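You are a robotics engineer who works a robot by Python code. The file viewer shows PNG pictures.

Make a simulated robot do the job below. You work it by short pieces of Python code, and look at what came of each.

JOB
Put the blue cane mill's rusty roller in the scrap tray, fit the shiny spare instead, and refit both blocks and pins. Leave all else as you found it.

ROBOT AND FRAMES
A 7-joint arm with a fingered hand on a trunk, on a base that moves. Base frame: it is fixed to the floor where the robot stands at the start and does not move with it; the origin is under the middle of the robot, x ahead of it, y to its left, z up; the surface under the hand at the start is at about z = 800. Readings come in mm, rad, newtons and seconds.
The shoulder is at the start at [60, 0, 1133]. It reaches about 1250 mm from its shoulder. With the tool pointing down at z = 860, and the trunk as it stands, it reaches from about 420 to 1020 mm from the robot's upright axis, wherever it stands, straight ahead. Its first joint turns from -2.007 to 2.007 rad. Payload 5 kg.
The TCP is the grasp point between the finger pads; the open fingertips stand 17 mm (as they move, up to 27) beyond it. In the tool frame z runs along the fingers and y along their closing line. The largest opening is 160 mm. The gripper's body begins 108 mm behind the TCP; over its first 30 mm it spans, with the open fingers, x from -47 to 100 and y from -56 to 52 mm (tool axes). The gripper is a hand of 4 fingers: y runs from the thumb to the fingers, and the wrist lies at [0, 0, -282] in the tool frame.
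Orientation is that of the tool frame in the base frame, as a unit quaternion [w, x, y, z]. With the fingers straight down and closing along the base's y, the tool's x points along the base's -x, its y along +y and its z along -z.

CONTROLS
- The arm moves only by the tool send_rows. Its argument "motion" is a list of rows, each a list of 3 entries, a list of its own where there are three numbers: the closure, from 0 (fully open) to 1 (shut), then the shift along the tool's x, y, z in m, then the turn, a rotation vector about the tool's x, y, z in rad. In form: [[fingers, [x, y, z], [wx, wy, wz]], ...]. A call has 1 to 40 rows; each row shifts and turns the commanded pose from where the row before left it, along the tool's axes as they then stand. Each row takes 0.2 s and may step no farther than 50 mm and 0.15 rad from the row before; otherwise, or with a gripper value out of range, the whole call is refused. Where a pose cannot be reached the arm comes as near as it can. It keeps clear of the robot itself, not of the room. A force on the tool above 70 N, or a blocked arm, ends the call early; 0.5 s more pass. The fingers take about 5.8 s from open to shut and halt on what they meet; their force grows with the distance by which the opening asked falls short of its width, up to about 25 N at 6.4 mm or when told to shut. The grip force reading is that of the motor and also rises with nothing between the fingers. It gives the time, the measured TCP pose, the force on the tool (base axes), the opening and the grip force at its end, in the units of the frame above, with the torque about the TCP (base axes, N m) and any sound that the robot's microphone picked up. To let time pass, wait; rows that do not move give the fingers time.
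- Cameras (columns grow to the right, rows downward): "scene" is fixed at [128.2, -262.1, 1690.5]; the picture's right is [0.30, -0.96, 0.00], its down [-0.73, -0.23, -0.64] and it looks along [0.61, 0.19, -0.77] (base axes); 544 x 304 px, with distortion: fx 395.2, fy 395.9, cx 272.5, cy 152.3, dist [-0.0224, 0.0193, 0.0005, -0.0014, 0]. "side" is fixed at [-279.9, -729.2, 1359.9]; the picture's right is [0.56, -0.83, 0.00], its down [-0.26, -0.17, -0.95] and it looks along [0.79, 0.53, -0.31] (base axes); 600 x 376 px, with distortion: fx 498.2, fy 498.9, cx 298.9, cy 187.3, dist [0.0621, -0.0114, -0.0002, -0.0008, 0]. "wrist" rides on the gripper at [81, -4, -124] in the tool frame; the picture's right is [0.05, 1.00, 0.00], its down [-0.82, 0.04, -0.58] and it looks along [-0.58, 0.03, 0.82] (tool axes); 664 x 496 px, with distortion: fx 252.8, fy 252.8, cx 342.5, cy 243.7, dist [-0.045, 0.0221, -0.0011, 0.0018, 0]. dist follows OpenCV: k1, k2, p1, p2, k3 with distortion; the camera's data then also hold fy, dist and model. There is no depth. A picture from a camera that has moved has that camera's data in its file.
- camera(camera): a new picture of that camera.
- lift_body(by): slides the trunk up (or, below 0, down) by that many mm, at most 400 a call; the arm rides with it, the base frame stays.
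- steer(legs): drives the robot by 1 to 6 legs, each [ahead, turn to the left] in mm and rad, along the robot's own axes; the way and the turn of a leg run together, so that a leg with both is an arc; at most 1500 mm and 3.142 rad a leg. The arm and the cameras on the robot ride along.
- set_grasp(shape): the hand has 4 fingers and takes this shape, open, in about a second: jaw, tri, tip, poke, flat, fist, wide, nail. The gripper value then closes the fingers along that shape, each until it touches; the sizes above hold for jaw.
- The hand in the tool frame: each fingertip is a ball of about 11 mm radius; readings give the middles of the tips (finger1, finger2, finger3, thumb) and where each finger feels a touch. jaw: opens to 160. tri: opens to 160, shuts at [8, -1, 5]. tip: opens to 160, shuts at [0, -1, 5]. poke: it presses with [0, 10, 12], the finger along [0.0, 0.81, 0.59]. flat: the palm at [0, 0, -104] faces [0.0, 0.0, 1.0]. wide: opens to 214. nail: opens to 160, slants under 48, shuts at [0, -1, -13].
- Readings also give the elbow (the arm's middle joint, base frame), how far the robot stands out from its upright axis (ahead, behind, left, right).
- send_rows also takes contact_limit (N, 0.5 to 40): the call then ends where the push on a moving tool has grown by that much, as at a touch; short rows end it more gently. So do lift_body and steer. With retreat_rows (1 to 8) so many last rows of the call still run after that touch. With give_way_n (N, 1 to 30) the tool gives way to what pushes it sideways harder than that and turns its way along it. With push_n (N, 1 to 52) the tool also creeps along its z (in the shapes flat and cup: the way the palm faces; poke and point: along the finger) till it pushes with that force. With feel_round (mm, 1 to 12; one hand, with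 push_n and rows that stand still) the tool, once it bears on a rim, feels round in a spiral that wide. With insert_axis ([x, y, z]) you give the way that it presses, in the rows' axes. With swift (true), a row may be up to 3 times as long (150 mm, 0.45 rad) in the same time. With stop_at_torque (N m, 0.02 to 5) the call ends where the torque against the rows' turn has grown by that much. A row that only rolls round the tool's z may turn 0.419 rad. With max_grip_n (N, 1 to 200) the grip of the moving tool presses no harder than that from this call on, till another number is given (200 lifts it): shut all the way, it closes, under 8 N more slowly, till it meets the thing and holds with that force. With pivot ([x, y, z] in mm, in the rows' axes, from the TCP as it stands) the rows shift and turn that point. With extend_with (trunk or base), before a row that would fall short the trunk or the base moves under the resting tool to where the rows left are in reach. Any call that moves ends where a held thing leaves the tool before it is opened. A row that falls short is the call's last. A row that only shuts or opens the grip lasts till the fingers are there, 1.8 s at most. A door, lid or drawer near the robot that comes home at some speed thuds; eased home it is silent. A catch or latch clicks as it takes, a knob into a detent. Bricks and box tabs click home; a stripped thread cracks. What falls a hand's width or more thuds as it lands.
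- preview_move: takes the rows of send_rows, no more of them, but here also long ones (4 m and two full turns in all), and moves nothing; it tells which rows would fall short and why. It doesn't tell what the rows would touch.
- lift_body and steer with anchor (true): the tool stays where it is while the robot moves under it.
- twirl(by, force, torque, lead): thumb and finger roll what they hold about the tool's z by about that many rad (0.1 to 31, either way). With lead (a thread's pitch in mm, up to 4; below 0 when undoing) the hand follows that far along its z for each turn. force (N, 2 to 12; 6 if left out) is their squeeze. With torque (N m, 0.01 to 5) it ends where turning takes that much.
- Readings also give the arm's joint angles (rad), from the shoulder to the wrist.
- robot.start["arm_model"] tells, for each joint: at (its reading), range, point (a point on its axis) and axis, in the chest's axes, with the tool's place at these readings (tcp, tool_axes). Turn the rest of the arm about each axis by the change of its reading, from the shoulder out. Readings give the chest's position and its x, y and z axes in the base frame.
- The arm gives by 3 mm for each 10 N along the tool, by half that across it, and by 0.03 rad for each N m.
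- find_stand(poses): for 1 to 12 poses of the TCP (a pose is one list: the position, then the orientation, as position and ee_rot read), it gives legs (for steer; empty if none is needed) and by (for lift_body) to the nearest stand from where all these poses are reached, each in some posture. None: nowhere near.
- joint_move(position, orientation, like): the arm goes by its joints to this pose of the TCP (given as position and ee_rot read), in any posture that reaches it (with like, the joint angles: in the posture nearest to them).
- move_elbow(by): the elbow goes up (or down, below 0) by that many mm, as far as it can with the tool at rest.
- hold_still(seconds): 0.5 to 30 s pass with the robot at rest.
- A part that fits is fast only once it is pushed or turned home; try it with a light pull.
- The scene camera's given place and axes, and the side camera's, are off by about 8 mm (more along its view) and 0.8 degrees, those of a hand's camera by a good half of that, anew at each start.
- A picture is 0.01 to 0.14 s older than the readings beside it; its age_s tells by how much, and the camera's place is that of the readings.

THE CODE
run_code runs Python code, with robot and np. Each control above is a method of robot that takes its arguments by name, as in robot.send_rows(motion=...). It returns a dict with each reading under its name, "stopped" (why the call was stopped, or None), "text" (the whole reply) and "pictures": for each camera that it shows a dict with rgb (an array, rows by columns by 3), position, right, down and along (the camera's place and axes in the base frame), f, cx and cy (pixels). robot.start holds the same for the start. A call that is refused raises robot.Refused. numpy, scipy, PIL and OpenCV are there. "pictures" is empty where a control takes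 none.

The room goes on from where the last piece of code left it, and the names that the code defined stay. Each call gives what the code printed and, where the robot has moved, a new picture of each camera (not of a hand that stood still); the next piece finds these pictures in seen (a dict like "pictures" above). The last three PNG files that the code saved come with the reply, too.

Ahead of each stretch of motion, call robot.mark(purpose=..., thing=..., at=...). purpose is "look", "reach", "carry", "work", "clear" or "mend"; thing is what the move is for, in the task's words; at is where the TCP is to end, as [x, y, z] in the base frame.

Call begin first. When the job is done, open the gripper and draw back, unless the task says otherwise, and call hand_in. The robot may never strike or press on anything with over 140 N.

Request:
begin()

```text
The code runs in /workdir/runs/start0.
clock: 0.0
position: [607.8, -190.3, 1087.6]
ee_rot: [0.0, 0.001, 1.0, 0.0]
contact_force: [-0.9, 0.1, 0.1]
ft_torque: [-0.03, 0.02, 0.03]
finger_gap: 160.0
grip_force: 0.1
shape: jaw
fingertips: [[29.9, 90.7, 6.6], [-0.2, 90.3, 6.7], [-30.2, 90.9, 7.3], [-0.7, -92.1, 4.4]]
joint angles: [0.602, 0.293, 0.318, 1.906, -0.112, 0.958, -1.803]
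elbow: [219.8, -91.8, 1597.8]
trunk travel left (down, up): [-488.0, 502.0]
robot x, y, heading: [-0.3, 1.7, -0.004]
stands out: [670.0, 310.0, 350.0, 350.0]
chest position: [0.0, -0.2, 1132.6]
chest axes: [[1.0, 0.0, -0.0001], [0.0, 1.0, 0.0], [0.0001, 0.0, 1.0]]
at 0 s; pictures: scene, wrist, side
```

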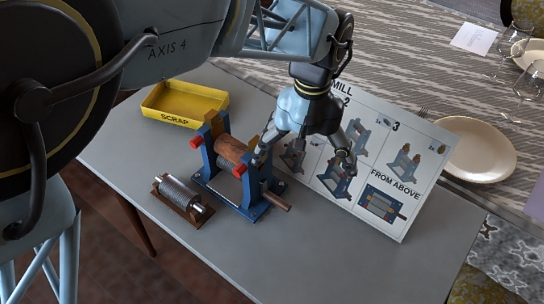

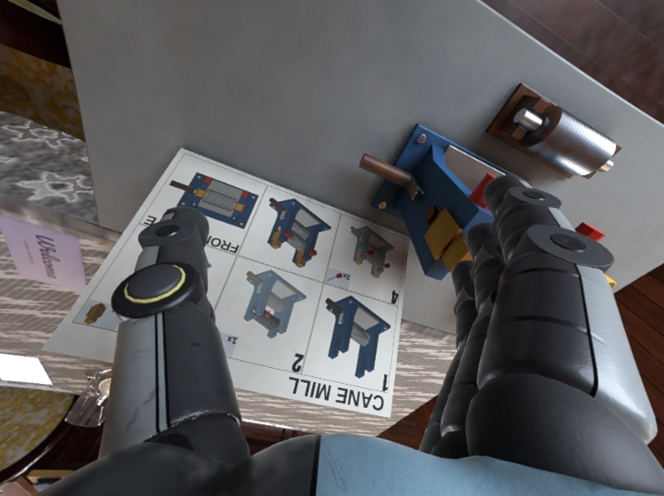

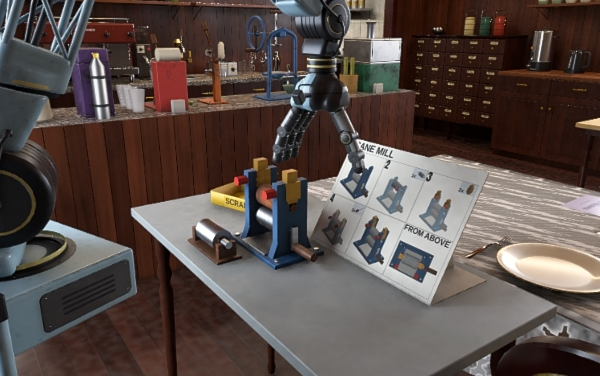

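```python
from PIL import Image
import cv2, json
print(robot.start.keys())
P=robot.start['pictures']
for k,v in P.items():
    print(k,{a:b for a,b in v.items() if a!='rgb'})
def crop(p,box,s,name):
    im=Image.fromarray(p['rgb'] if isinstance(p,dict) else p).crop(box)
    im=im.resize((int(im.width*s),int(im.height*s)),Image.BICUBIC); im.save(name)
crop(P['scene'],(130,60,330,240),5,'a.png')
crop(P['side'],(170,130,370,290),5,'b.png')
crop(P['wrist'],(340,60,660,320),3.2,'c.png')
print(robot.start['arm_model'])
```

```text
dict_keys(['stopped', 'text', 'clock', 'position', 'ee_rot', 'contact_force', 'ft_torque', 'finger_gap', 'grip_force', 'shape', 'fingertips', 'joint angles', 'elbow', 'trunk travel left (down, up)', 'robot x, y, heading', 'stands out', 'chest position', 'chest axes', 'pictures', 'arm_model'])
scene {'position': array([ 128.2, -262.1, 1690.5]), 'right': array([ 0.296 , -0.9552,  0.    ]), 'down': array([-0.7315, -0.2267, -0.643 ]), 'along': array([ 0.6142,  0.1903, -0.7658]), 'f': 395.2, 'cx': 272.5, 'cy': 152.3, 'fy': 395.9, 'dist': array([-0.0224,  0.0193,  0.0005, -0.0014,  0.    ]), 'model': 'radial', 'age_s': 0.075}
wrist {'position': array([ 527.3, -194.9, 1211.6]), 'right': array([-5.260e-02,  9.987e-01,  3.000e-04]), 'down': array([0.8151, 0.0428, 0.5777]), 'along': array([ 0.577 ,  0.0306, -0.8162]), 'f': 252.8, 'cx': 342.5, 'cy': 243.7, 'fy': 252.8, 'dist': array([-0.045 ,  0.0221, -0.0011,  0.0018,  0.    ]), 'model': 'radial', 'age_s': 0.079}
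side {'position': array([-279.9, -729.2, 1359.9]), 'right': array([ 0.562 , -0.8271,  0.    ]), 'down': array([-0.2575, -0.175 , -0.9503]), 'along': array([ 0.786 ,  0.5341, -0.3113]), 'f': 498.2, 'cx': 298.9, 'cy': 187.3, 'fy': 498.9, 'dist': array([ 0.0621, -0.0114, -0.0002, -0.0008,  0.    ]), 'model': 'radial', 'age_s': 0.093}
{'at': [0.60196, 0.29391, 0.31835, 1.90625, -0.11153, 0.95836, -1.80293], 'range': [[-1.95477, 1.95477], [-0.31416, 2.70526], [-2.56563, 2.56563], [0.03491, 2.56563], [-2.86234, 2.86234], [-2.00713, 2.00713], [-3.00197, 3.00197]], 'point': [[59.9, 0.0, -99.9], [59.9, 0.0, 0.1], [95.7, -24.6, 143.4], [219.1, -93.0, 466.0], [359.4, -131.1, 416.4], [609.0, -190.1, 236.3], [609.0, -190.1, 166.3]], 'axis': [[0.0001, 0.0, -1.0], [0.5663, 0.8242, 0.0], [0.2387, -0.164, 0.9572], [0.2908, 0.9525, 0.0907], [0.7963, -0.1884, -0.5748], [0.23, 0.9732, -0.0004], [0.0, -0.0004, -1.0]], 'slides': [False, False, False, False, False, False, False], 'tcp': [608.9, -190.2, -45.4], 'tool_axes': [[-1.0, 0.0, 0.0], [0.0, 1.0, -0.0004], [0.0, -0.0004, -1.0]]}
at 0 s; pictures: a.png, b.png, c.png
```

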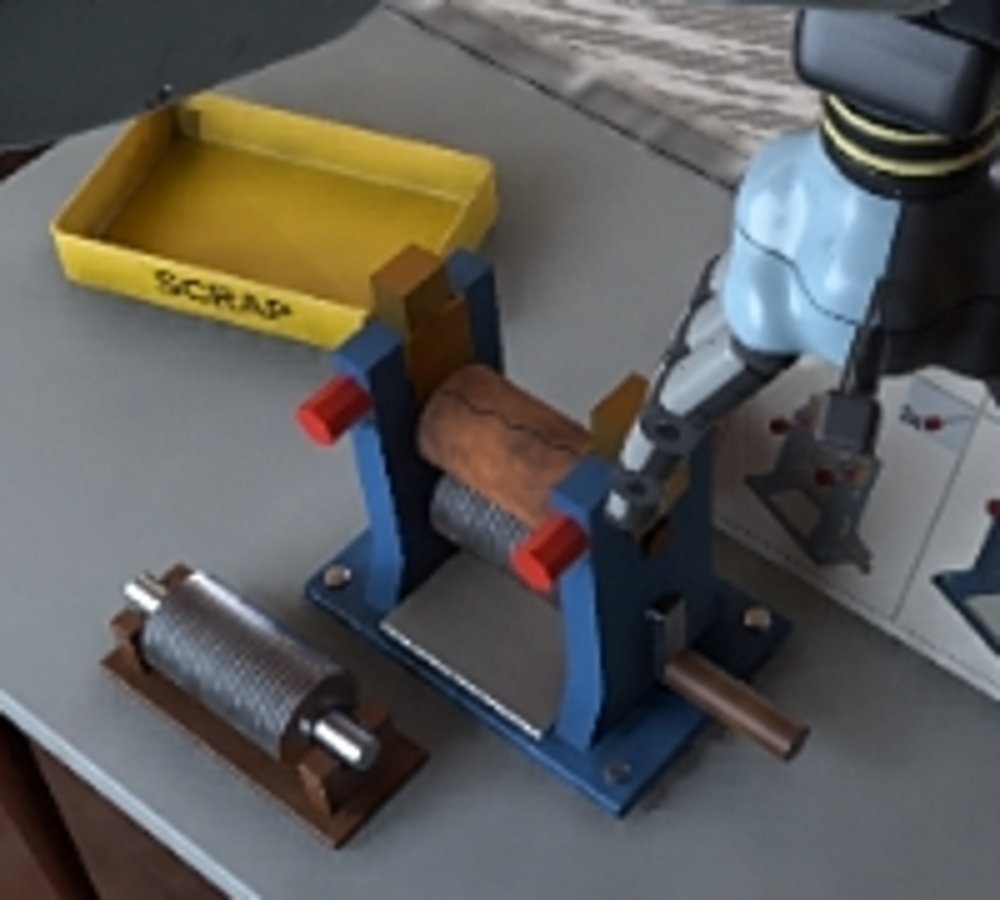

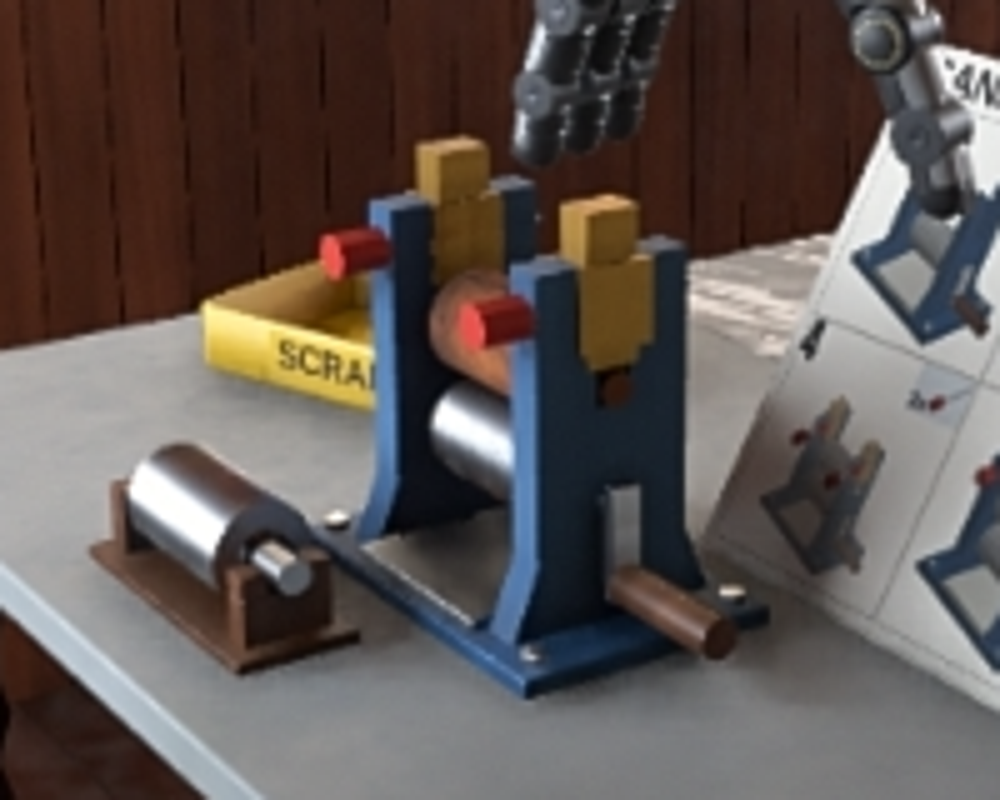

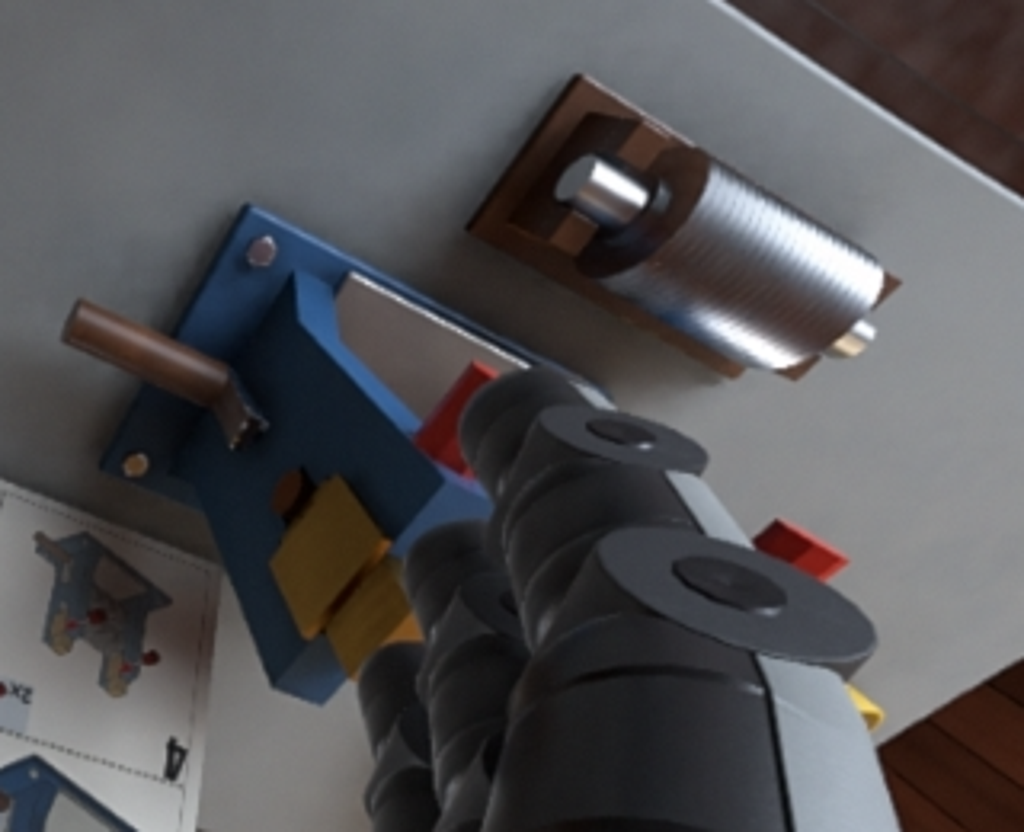

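```python
im=Image.fromarray(P['wrist']['rgb']).crop((40,130,420,430)).rotate(180)
im.resize((1140,900),Image.BICUBIC).save('a.png')
crop(P['side'],(300,130,500,320),5,'b.png')
crop(P['scene'],(260,70,470,250),5,'c.png')
```

```text
at 0 s; pictures: a.png, b.png, c.png
```

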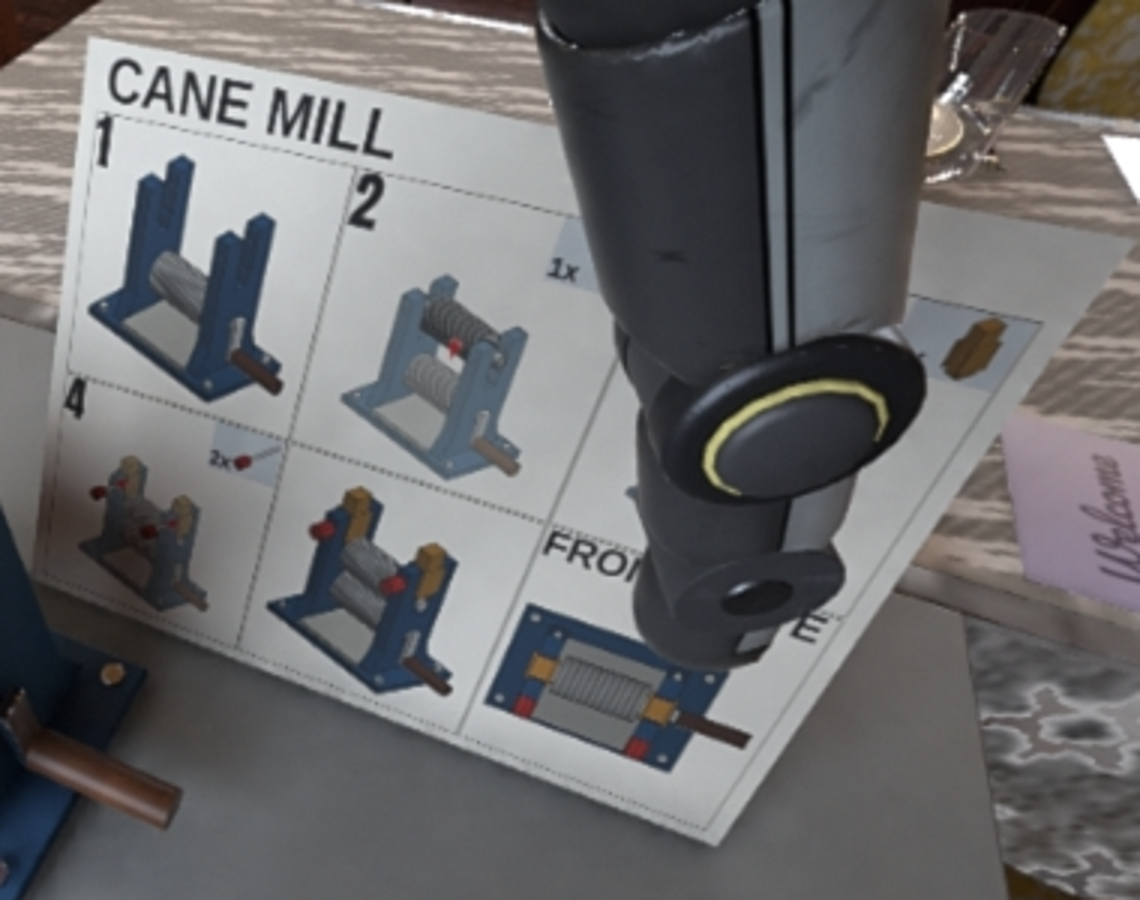

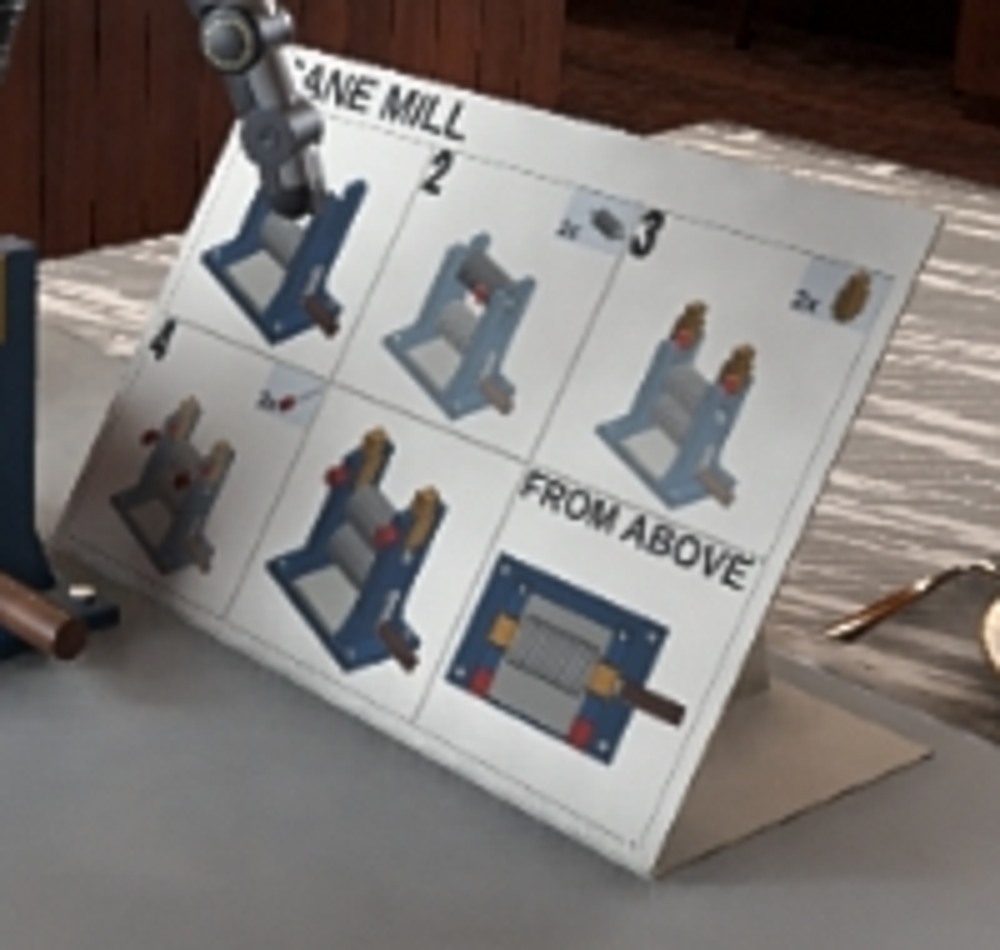

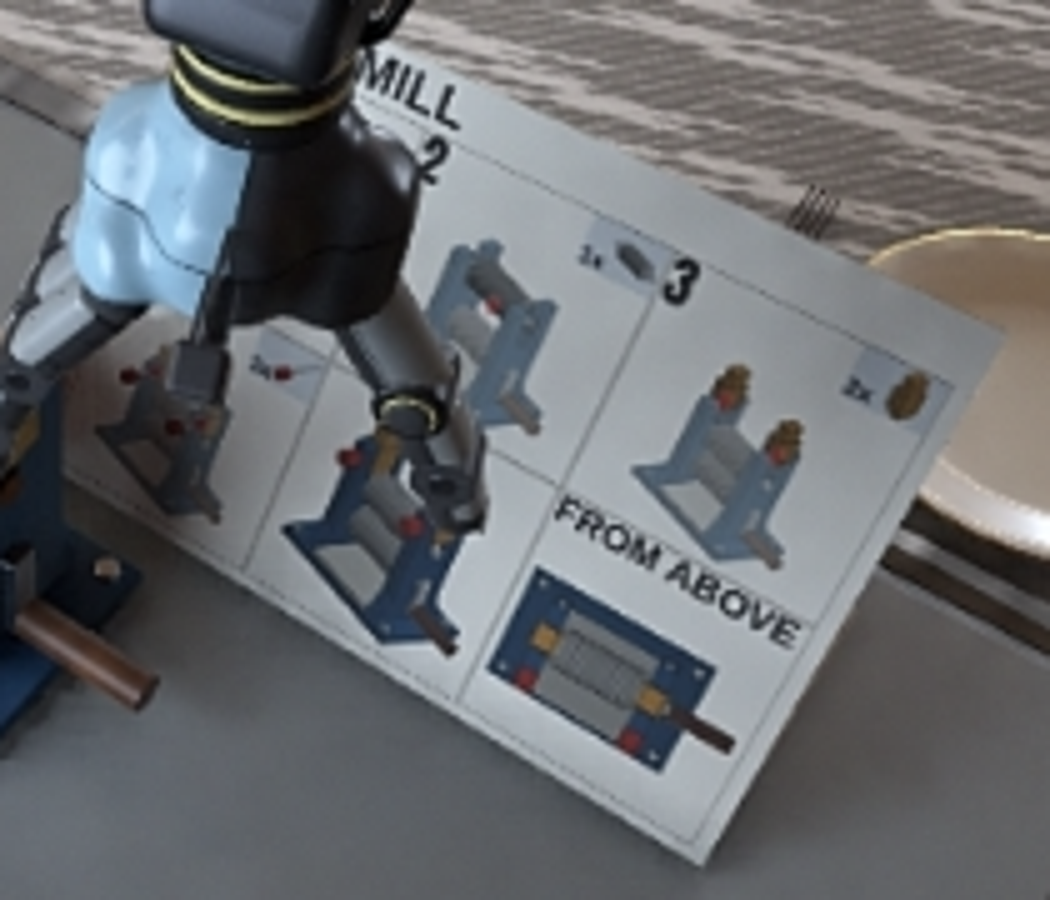

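```python
from scipy.spatial.transform import Rotation as Rot
from scipy.optimize import least_squares
np.set_printoptions(precision=2,suppress=True,linewidth=160)
def camR(c): 
    R=np.array([c['right'],c['down'],c['along']],float)
    u,s,vt=np.linalg.svd(R); return u@vt
def K(c): return np.array([[c['f'],0,c['cx']],[0,c['fy'],c['cy']],[0,0,1]])
def proj(c,X):
    X=np.atleast_2d(np.array(X,float)); Y=(X-c['position'])@camR(c).T
    x=Y[:,0]/Y[:,2]; y=Y[:,1]/Y[:,2]; k1,k2,p1,p2,k3=c['dist']; r2=x*x+y*y
    d=1+k1*r2+k2*r2*r2+k3*r2**3
    xd=x*d+2*p1*x*y+p2*(r2+2*x*x); yd=y*d+p1*(r2+2*y*y)+2*p2*x*y
    return np.c_[c['f']*xd+c['cx'],c['fy']*yd+c['cy']]
def ray(c,uv):
    p=cv2.undistortPointsIter(np.array([[uv]],float),K(c),np.array(c['dist'],float),None,None,(3,100,1e-9))[0,0]
    d=camR(c).T@np.array([p[0],p[1],1]); return d/np.linalg.norm(d)
def onz(c,uv,z):
    d=ray(c,uv); return c['position']+d*(z-c['position'][2])/d[2]
def tri(obs):
    A=np.zeros((3,3));b=np.zeros(3)
    for c,uv in obs:
        d=ray(c,uv);M=np.eye(3)-np.outer(d,d);A+=M;b+=M@c['position']
    X=np.linalg.solve(A,b)
    X=least_squares(lambda X:np.concatenate([proj(c,X)[0]-uv for c,uv in obs]),X).x
    return X,[np.round(proj(c,X)[0]-uv,1) for c,uv in obs]
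def cv(x0,y0,s): return lambda x,y: np.array([x0+x/s-.5,y0+y/s-.5])
sa=cv(130,60,5); sb=cv(170,130,5); wc=cv(340,60,3.2)
sc2=cv(260,70,5); sb2=cv(300,130,5); wr=lambda x,y: np.array([420-x/3-.5,430-y/3-.5])
C0={
'boltFR':dict(scene=sa(617,772),side=sb(530,652),wrist=wc(262,251)),
'boltBR':dict(scene=sa(757,618),side=sb(732,592),wrist=wc(135,465)),
'boltFL':dict(scene=sa(337,576),side=sb(336,517)),
'baseFR':dict(scene=sa(620,805),side=sb(527,682),wrist=wc(248,206)),
'crank':dict(scene=sa(797,742),side=sb(718,638),wrist=wc(73,321)),
'standFR':dict(scene=sa(337,843),side=sb(238,667),wrist=wc(581,75)),
'standBR':dict(scene=sa(428,752),side=sb(358,630),wrist=wc(470,230)),
'standFL':dict(scene=sa(101,662),side=sb(90,548),wrist=wc(901,283)),
'cardBR':dict(scene=sc2(704,865),side=sb2(652,875),wrist=wr(717,845)),
'cardTR':dict(scene=sc2(1004,332),side=sb2(942,214),wrist=wr(1133,239)),
'spareR':dict(scene=sa(366,752),side=sb(295,578),wrist=wc(574,178)),
'pinR':dict(scene=sa(532,570),side=sb(472,326)),
'pinL':dict(scene=sa(316,424),side=sb(333,256)),
}
for k,o in C0.items():
    print(k,*tri([(P[c],uv) for c,uv in o.items()]))
```

```text
boltFR [610.88 -65.39 809.86] [array([1.9, 4.6]), array([ 3.7, -0.4]), array([3.5, 1.2])]
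boltBR [ 725.72 -108.39  809.89] [array([2.7, 4.1]), array([ 2.9, -0.7]), array([3.9, 1.1])]
boltFL [696.73 140.35 801.08] [array([-1.6,  0.8]), array([ 1.7, -0.3])]
baseFR [593.14 -74.72 805.07] [array([2.6, 5.8]), array([ 3.1, -0.9]), array([3.7, 1.7])]
crank [ 641.76 -153.5   832.06] [array([2.8, 4.8]), array([ 3.2, -1.5]), array([3.8, 0.9])]
standFR [533.59  59.79 798.25] [array([1. , 5.5]), array([ 2.8, -0.2]), array([2.4, 2.1])]
standBR [598.94  36.94 796.87] [array([1.3, 4.8]), array([3.1, 0.3]), array([2.9, 1.9])]
standFL [606.95 247.57 799.9 ] [array([-4.2, -0.2]), array([ 0.3, -4. ]), array([-2.5, -1.6])]
cardBR [ 642.52 -438.52  806.79] [array([3.7, 5.2]), array([ 1.4, -4. ]), array([3.5, 0. ])]
cardTR [ 777.05 -486.18 1069.36] [array([4. , 4.9]), array([-1.3, -3.5]), array([1.4, 0.9])]
spareR [569.93  53.57 832.46] [array([1.5, 5.3]), array([2.6, 0.4]), array([2.6, 2.2])]
pinR [620.58 -18.99 967.2 ] [array([-1.3,  0.6]), array([ 1.5, -0.4])]
pinL [672.78 113.58 965.96] [array([-1.5,  0.7]), array([ 1.8, -0.4])]
at 0 s; pictures: none, as the robot has not moved
```

```python
def avg(cam,n=8):
    ps=[robot.camera(camera=cam)['pictures'][cam] for _ in range(n)]
    p=dict(ps[0]); p['rgb']=np.clip(np.mean([q['rgb'].astype(float) for q in ps],0),0,255).astype(np.uint8); return p
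S0={c:avg(c) for c in ['scene','side','wrist']}
def crop(p,box,s,name,g=1.0,grid=0,rot=False):
    a=p['rgb'] if isinstance(p,dict) else p
    a=(255*(a/255.)**g).astype(np.uint8)
    im=Image.fromarray(a).crop(box)
    im=im.resize((int(im.width*s),int(im.height*s)),Image.LANCZOS)
    if rot: im=im.rotate(180)
    im.save(name); return im
crop(S0['side'],(225,150,325,275),9,'a.png',0.7)
i1=crop(S0['wrist'],(75,295,115,335),12,'t.png',0.8,rot=True)
i2=crop(S0['wrist'],(320,258,360,298),12,'t.png',0.8,rot=True)
i3=crop(S0['wrist'],(165,165,265,235),7,'t.png',0.8,rot=True)
i4=crop(S0['wrist'],(320,290,395,380),6,'t.png',0.6,rot=True)
W=Image.new('RGB',(1200,1030));W.paste(i1,(0,0));W.paste(i2,(490,0));W.paste(i3,(0,490));W.paste(i4,(710,490));W.save('b.png')
crop(S0['scene'],(180,100,300,230),8,'c.png',0.7)
import os; os.remove('t.png')
```

```text
at 0 s; pictures: a.png, b.png, c.png
```

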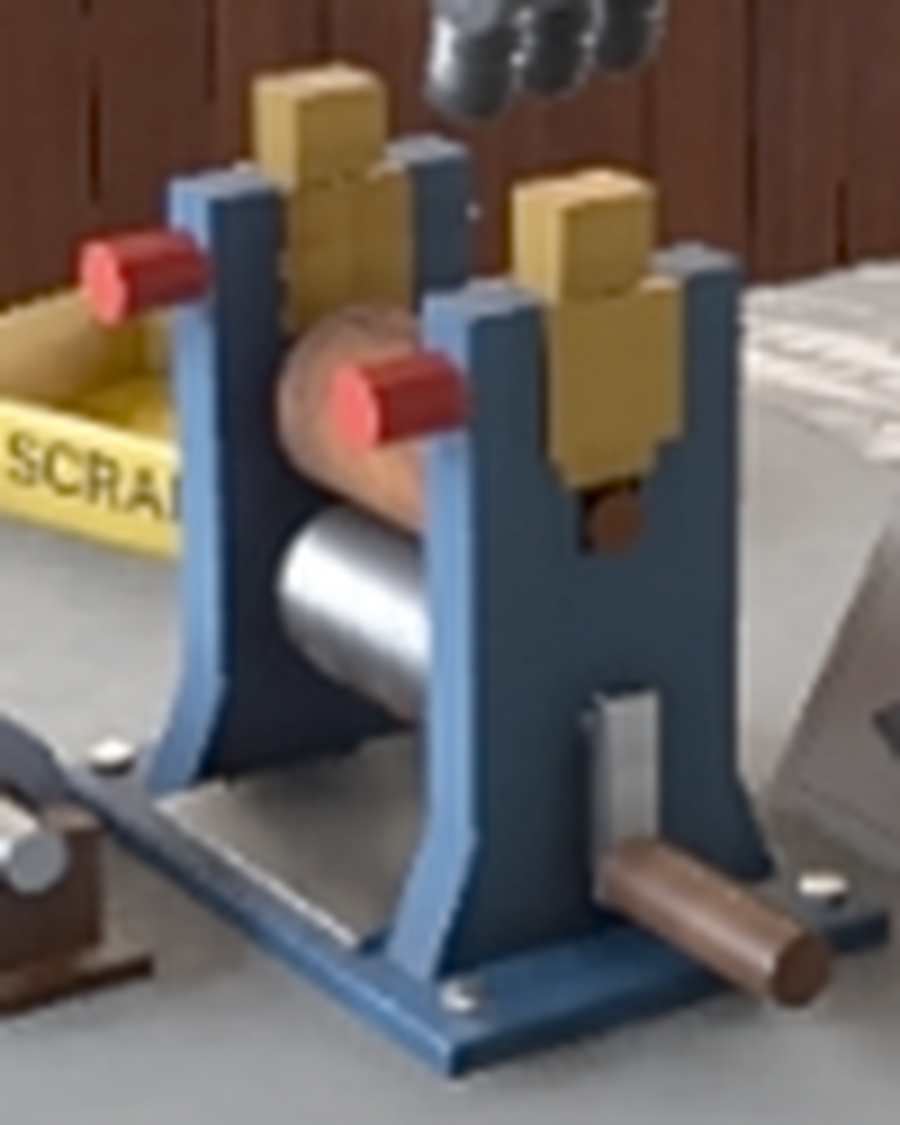

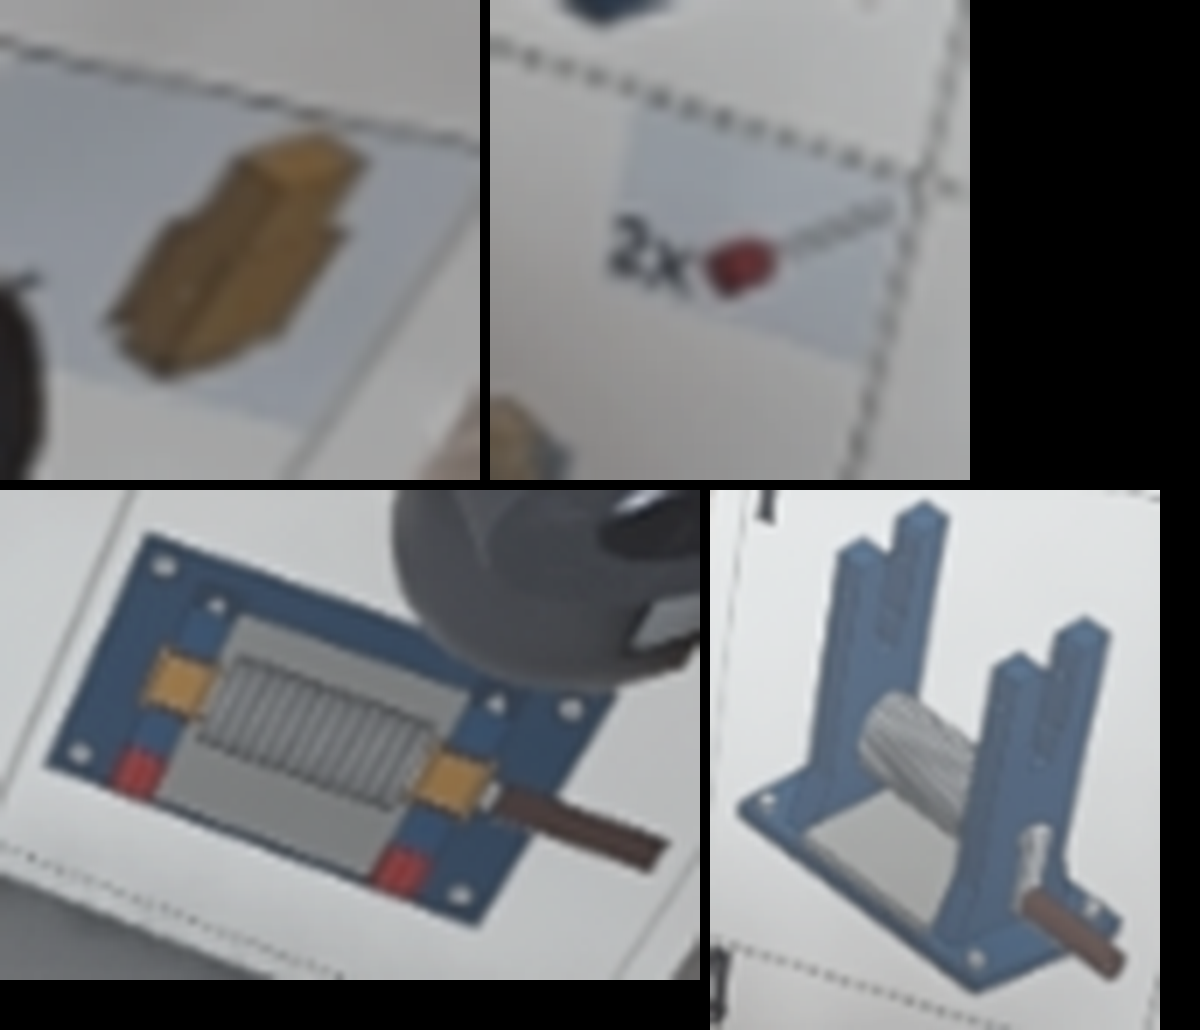

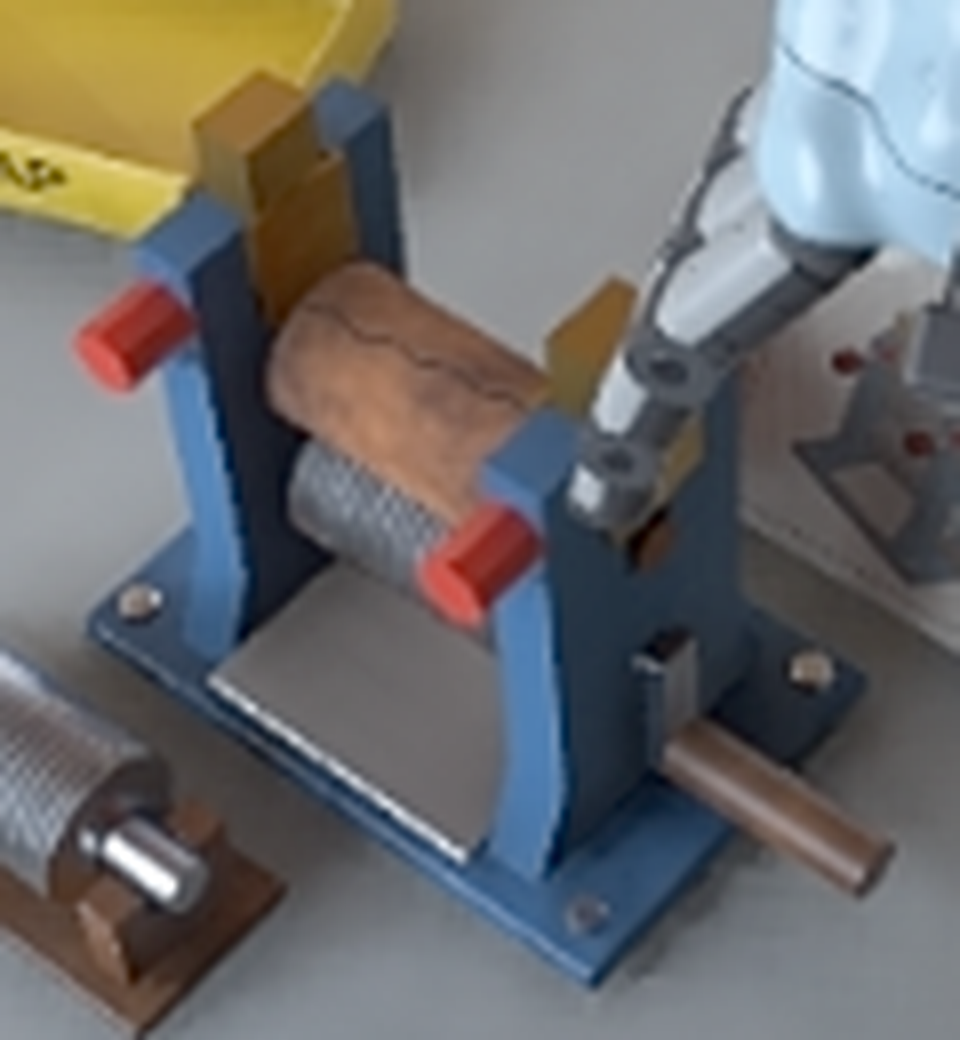

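```python
s9=cv(225,150,9); s8=cv(180,100,8)
C0.pop('standFL')
C0.update({
'knobL_FR':dict(scene=s8(246,163),side=s9(297,97)),
'knobL_FL':dict(scene=s8(193,126),side=s9(253,77)),
'knobL_BR':dict(scene=s8(311,102),side=s9(385,80)),
'postLF_FR':dict(scene=s8(187,277),side=s9(211,202)),
'postLF_FL':dict(scene=s8(135,245),side=s9(168,182)),
'postLB_BR':dict(scene=s8(388,106),side=s9(470,153)),
'postRF_FR':dict(scene=s8(538,502),side=s9(470,320)),
'postRF_FL':dict(scene=s8(480,463),side=s9(424,297)),
'knobR_FL':dict(scene=s8(547,340),side=s9(513,186)),
'axleR':dict(scene=s8(655,540),side=s9(617,522),wrist=wc(289,493)),
})
def adj(c,d):
    c=dict(c); R=camR(c)@Rot.from_rotvec(d[3:6]).as_matrix().T
    c['right'],c['down'],c['along']=R; c['position']=c['position']+d[:3]; return c
names=list(C0); cams=['scene','side','wrist']
X0=np.array([tri([(P[c],uv) for c,uv in C0[k].items()])[0] for k in names])
def res(x):
    cs={c:adj(P[c],x[6*i:6*i+6]) for i,c in enumerate(cams)}; X=x[18:].reshape(-1,3); r=[]
    for k,Xk in zip(names,X):
        for c,uv in C0[k].items(): r+=list((proj(cs[c],Xk)[0]-uv)/0.4)
    for i,s in enumerate([1,1,.55]): r+=list(x[6*i:6*i+3]/(6*s))+list(x[6*i+3:6*i+6]/(0.01*s))
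    return np.array(r)
o=least_squares(res,np.r_[np.zeros(18),X0.ravel()],x_scale='jac')
print(o.cost,o.x[:18].reshape(3,6)*[1,1,1,57.3,57.3,57.3])
CS={c:adj(P[c],o.x[6*i:6*i+6]) for i,c in enumerate(cams)}
X=dict(zip(names,o.x[18:].reshape(-1,3)))
th=np.radians(-21); A=np.array([np.cos(th),np.sin(th),0]);B=np.array([-np.sin(th),np.cos(th),0]);Z=np.array([0,0,1.])
for k in names: print(k,X[k],np.array([X[k]@A,X[k]@B]))
for n,uv in dict(t1=(77,158),t2=(256,303),t3=(143,89),t4=(487,212),t5=(441,303),t6=(207,62)).items():
    p=onz(CS['scene'],uv,800);print(n,p,np.array([p@A,p@B]))
for n,uv in dict(FL=sa(52,226),BL=sa(205,92),BR=sa(493,160),FR=sa(362,318)).items():
    p=onz(CS['scene'],uv,840);print('tray',n,p,np.array([p@A,p@B]))
print(tri([(CS['scene'],sa(52,226)),(CS['side'],sb(203,303))]),tri([(CS['scene'],sa(68,280)),(CS['side'],sb(206,365))]))
```

```text
14.484455043852241 [[-3.85 -8.98  5.86 -0.28  0.6  -0.26]
 [ 5.42  0.54 -3.19 -0.13 -0.32 -0.26]
 [-0.48  2.55 -0.81 -0.14 -0.02 -0.12]]
boltFR [607.7  -71.69 815.1 ] [593.03 150.85]
boltBR [ 720.37 -115.33  815.51] [713.86 150.49]
boltFL [677.92 113.81 816.64] [592.1  349.19]
baseFR [590.47 -80.59 809.67] [580.13 136.37]
crank [ 639.55 -158.18  834.02] [653.76  81.52]
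standFR [531.58  51.52 805.05] [477.81 238.6 ]
standBR [594.98  27.66 805.04] [545.54 239.04]
cardBR [ 642.58 -444.5   803.89] [ 759.2  -184.69]
cardTR [ 782.92 -494.83 1064.6 ] [ 908.25 -181.39]
spareR [566.86  44.53 840.23] [513.25 244.72]
pinR [606.08 -38.92 976.6 ] [579.77 180.87]
pinL [657.77  91.06 975.17] [581.45 320.73]
knobL_FR [ 703.69   57.46 1024.49] [636.36 305.82]
knobL_FL [ 711.12   78.24 1025.98] [635.85 327.89]
knobL_BR [ 733.06   48.47 1024.52] [667.   307.96]
postLF_FR [678.61  69.51 997.07] [608.62 308.08]
postLF_FL [684.13  89.1  998.68] [606.76 328.36]
postLB_BR [761.98  38.13 997.76] [697.7  308.66]
postRF_FR [628.93 -58.74 997.87] [608.21 170.55]
postRF_FL [636.37 -38.51 998.77] [607.9 192.1]
knobR_FL [ 663.22  -49.69 1025.28] [636.97 191.28]
axleR [672.17 -76.7  932.37] [655.01 169.27]
t1 [641.5  478.58 800.  ] [427.38 676.69]
t2 [ 400.57 -149.85  800.  ] [427.66   3.65]
t3 [964.28 441.19 800.  ] [742.12 757.46]
t4 [ 799.79 -656.58  800.  ] [ 981.96 -326.35]
t5 [ 521.   -547.96  800.  ] [ 682.77 -324.86]
t6 [1161.82  291.2   800.  ] [980.29 688.22]
tray FL [858.88 382.91 840.  ] [664.61 665.27]
tray BL [1002.48  348.96  840.  ] [810.84 685.04]
tray BR [995.85 142.2  840.  ] [878.75 489.63]
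tray FR [842.57 166.72 840.  ] [726.86 457.6 ]
(array([858.83, 382.93, 840.01]), [array([-0.,  0.]), array([ 0., -0.])]) (array([853.97, 379.77, 798.66]), [array([ 0.2, -0.1]), array([-0.3,  0. ])])
at 0 s; pictures: none, as the robot has not moved
```

```python
M=np.array([A,B,Z]).T   # mill axes -> base
def W_(a,b,z): return M@np.array([a,b,z],float)
def m_(p): return np.asarray(p,float)@M
def q2R(q): return Rot.from_quat([q[1],q[2],q[3],q[0]]).as_matrix()
def R2q(R): q=Rot.from_matrix(R).as_quat(); return [q[3],q[0],q[1],q[2]]
def Rdown(yaw=0,pitch=0,roll=0):
    # yaw about z (deg, relative to the mill), pitch about B, roll about A
    R=M@np.diag([-1.,1,-1])
    return Rot.from_rotvec(M[:,0]*np.radians(roll)).as_matrix()@Rot.from_rotvec(M[:,1]*np.radians(pitch)).as_matrix()@Rot.from_rotvec(Z*np.radians(yaw)).as_matrix()@R
st=dict(r=robot.start,p=np.array(robot.start['position']),R=q2R(robot.start['ee_rot']),g=0.0)
def show(r):
    R=q2R(r['ee_rot'])
    print('t',r['clock'],'stop:',r['stopped'],'| abz',m_(r['position']),'rot',np.degrees(m_(Rot.from_matrix(R@Rdown().T).as_rotvec())),'F',m_(r['contact_force']),'T',m_(r['ft_torque']),'gap',r['finger_gap'],'gf',r['grip_force'])
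    for k in r:
        if k not in robot.start: print('   ',k,':',r[k])
def sync(r=None):
    r=r or st['r']; st.update(r=r,p=np.array(r['position'],float),R=q2R(r['ee_rot']))
def rows_from(poses):
    p,R=st['p'],st['R'];rows=[]
    for q,Q,g in poses:
        rows.append([float(np.clip(g,0,1)),list(map(float,R.T@(q-p)/1000)),list(map(float,Rot.from_matrix(R.T@Q).as_rotvec()))]);p,R=q,Q
    return rows
def plan(wps,v=35,w=0.11,blend=25,ease=True):
    # wps: (pos base, R or None, g or None); rounded corners, eased ends
    ps=[st['p']];Rs=[st['R']];gs=[st['g']]
    for p,R,g in wps:
        ps.append(np.array(p,float));Rs.append(Rs[-1] if R is None else R);gs.append(gs[-1] if g is None else g)
    L=[max(np.linalg.norm(ps[i+1]-ps[i]),Rot.from_matrix(Rs[i].T@Rs[i+1]).magnitude()*v/w,1e-3) for i in range(len(wps))]
    S=np.r_[0,np.cumsum(L)]
    def lin(s):
        i=int(np.clip(np.searchsorted(S,s)-1,0,len(L)-1));u=(s-S[i])/L[i]
        return ps[i]+(ps[i+1]-ps[i])*u,Rs[i]@Rot.from_rotvec(Rot.from_matrix(Rs[i].T@Rs[i+1]).as_rotvec()*u).as_matrix(),gs[i]+(gs[i+1]-gs[i])*u
    def at(s):
        p,R,g=lin(s)
        for i in range(1,len(L)):
            b=min(blend,L[i-1]/2,L[i]/2)
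            if abs(s-S[i])<b:
                u=(s-S[i]+b)/(2*b);p=(1-u)**2*lin(S[i]-b)[0]+2*u*(1-u)*ps[i]+u*u*lin(S[i]+b)[0]
        return p,R,g
    n=1
    while True:
        k=np.arange(n);wt=np.minimum(1,np.minimum(k+1,n-k)/3.) if ease else np.ones(n)
        if S[-1]/wt.sum()<=v: break
        n+=1
    return [at(s) for s in np.cumsum(wt)/wt.sum()*S[-1]]
def run(poses,quiet=False,**kw):
    for i in range(0,len(poses),40):
        ch=poses[i:i+40]
        r=robot.send_rows(motion=rows_from(ch),**kw)
        st.update(r=r,p=ch[-1][0],R=ch[-1][1],g=ch[-1][2])
        if r['stopped'] or 'push_n' in kw or 'give_way_n' in kw: sync(r)
        if r['stopped']: break
    if not quiet: show(r)
    return r
def go(wps,v=35,w=0.11,blend=25,ease=True,**kw): return run(plan(wps,v,w,blend,ease),**kw)
LOG={}
def snap(name,cams=('wrist','scene','side'),n=3):
    d={c:avg(c,n) for c in cams}; d['r']=st['r']; LOG[name]=d; return d
LOG['start']=dict(S0,r=robot.start)
robot.mark(purpose='reach',thing='left pin',at=list(W_(593,319,976)))
r=robot.set_grasp(shape='tip'); print(r['text']); st['r']=r
r=go([(W_(585,190,1085),Rdown(),0.35)],v=22); print(r['text'])
d=snap('w1')
```

```text
clock: 0.9
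position: [607.8, -190.3, 1087.6]
ee_rot: [0.0, 0.001, 1.0, 0.0]
contact_force: [0.6, -0.2, -0.6]
ft_torque: [-0.02, -0.02, 0.03]
finger_gap: 160.0
grip_force: 0.0
shape: tip
fingertips: [[29.8, 122.0, -12.4], [-0.2, 90.3, 6.7], [-29.9, 121.5, -13.4], [-0.6, -92.9, 4.4]]
joint angles: [0.602, 0.293, 0.318, 1.906, -0.112, 0.958, -1.803]
elbow: [219.8, -91.8, 1597.8]
trunk travel left (down, up): [-488.0, 502.0]
robot x, y, heading: [-0.3, 1.7, -0.004]
stands out: [670.0, 310.0, 350.0, 350.0]
chest position: [0.0, -0.2, 1132.6]
chest axes: [[1.0, 0.0, -0.0001], [0.0, 1.0, 0.0], [0.0001, 0.0, 1.0]]
t 3.4 stop: None | abz [ 583.72  194.08 1084.  ] rot [-0.07 -0.25  0.13] F [-0.04  0.09  0.3 ] T [-0.02  0.02  0.01] gap 107.6 gf 0.1
    joints allow a turn about the tool's z of : [4.363, -2.793]
clock: 3.4
position: [614.5, -28.0, 1084.0]
ee_rot: [0.002, 0.181, 0.983, -0.001]
contact_force: [0.0, 0.1, 0.3]
ft_torque: [-0.01, 0.02, 0.01]
finger_gap: 107.6
grip_force: 0.1
shape: tip
fingertips: [[30.1, 125.2, -14.8], [-0.5, 62.8, 6.6], [-30.8, 125.0, -14.5], [0.5, -66.1, 4.1]]
joint angles: [0.34, 0.25, 0.333, 1.979, -0.105, 0.925, -1.162]
elbow: [217.0, -40.2, 1608.8]
joints allow a turn about the tool's z of: [4.363, -2.793]
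trunk travel left (down, up): [-488.0, 502.0]
robot x, y, heading: [-0.3, 1.7, -0.004]
stands out: [702.0, 310.0, 350.0, 350.0]
chest position: [0.2, -0.3, 1132.6]
chest axes: [[1.0, 0.0, -0.0003], [0.0, 1.0, 0.0001], [0.0003, -0.0001, 1.0]]
at 3 s; pictures: scene, wrist, side
```

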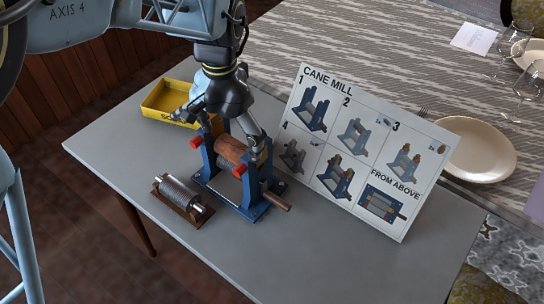

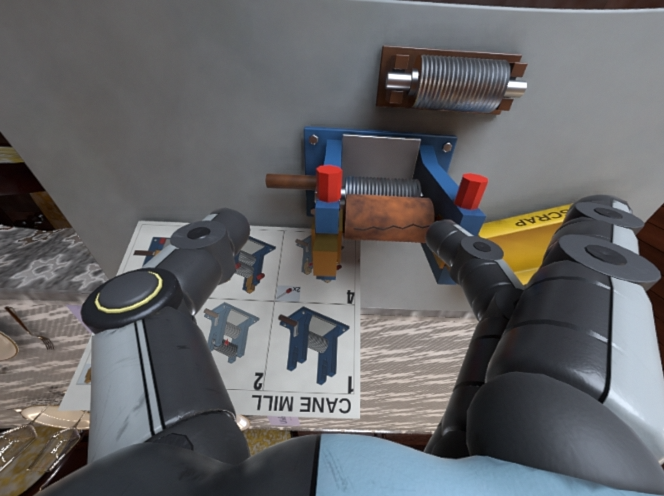

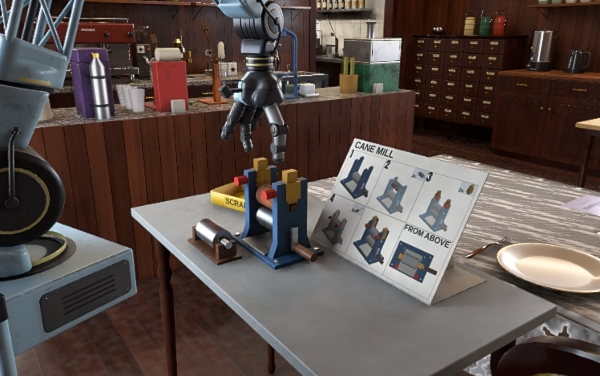

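```python
r=robot.camera(camera='wrist'); print(r['text']); print({a:b for a,b in r['pictures']['wrist'].items() if a!='rgb'})
crop(LOG['w1']['wrist'],(250,110,410,290),6,'a.png',0.7)
crop(LOG['w1']['wrist'],(360,30,540,250),5,'b.png',0.7)
```

```text
taken
{'position': array([ 534.8,   -5.6, 1208.2]), 'right': array([ 0.31,  0.95, -0.  ]), 'down': array([ 0.77, -0.25,  0.58]), 'along': array([ 0.55, -0.18, -0.81]), 'f': 252.8, 'cx': 342.5, 'cy': 243.7, 'fy': 252.8, 'dist': array([-0.04,  0.02, -0.  ,  0.  ,  0.  ]), 'model': 'radial', 'age_s': 0.095}
at 3 s; pictures: a.png, b.png
```

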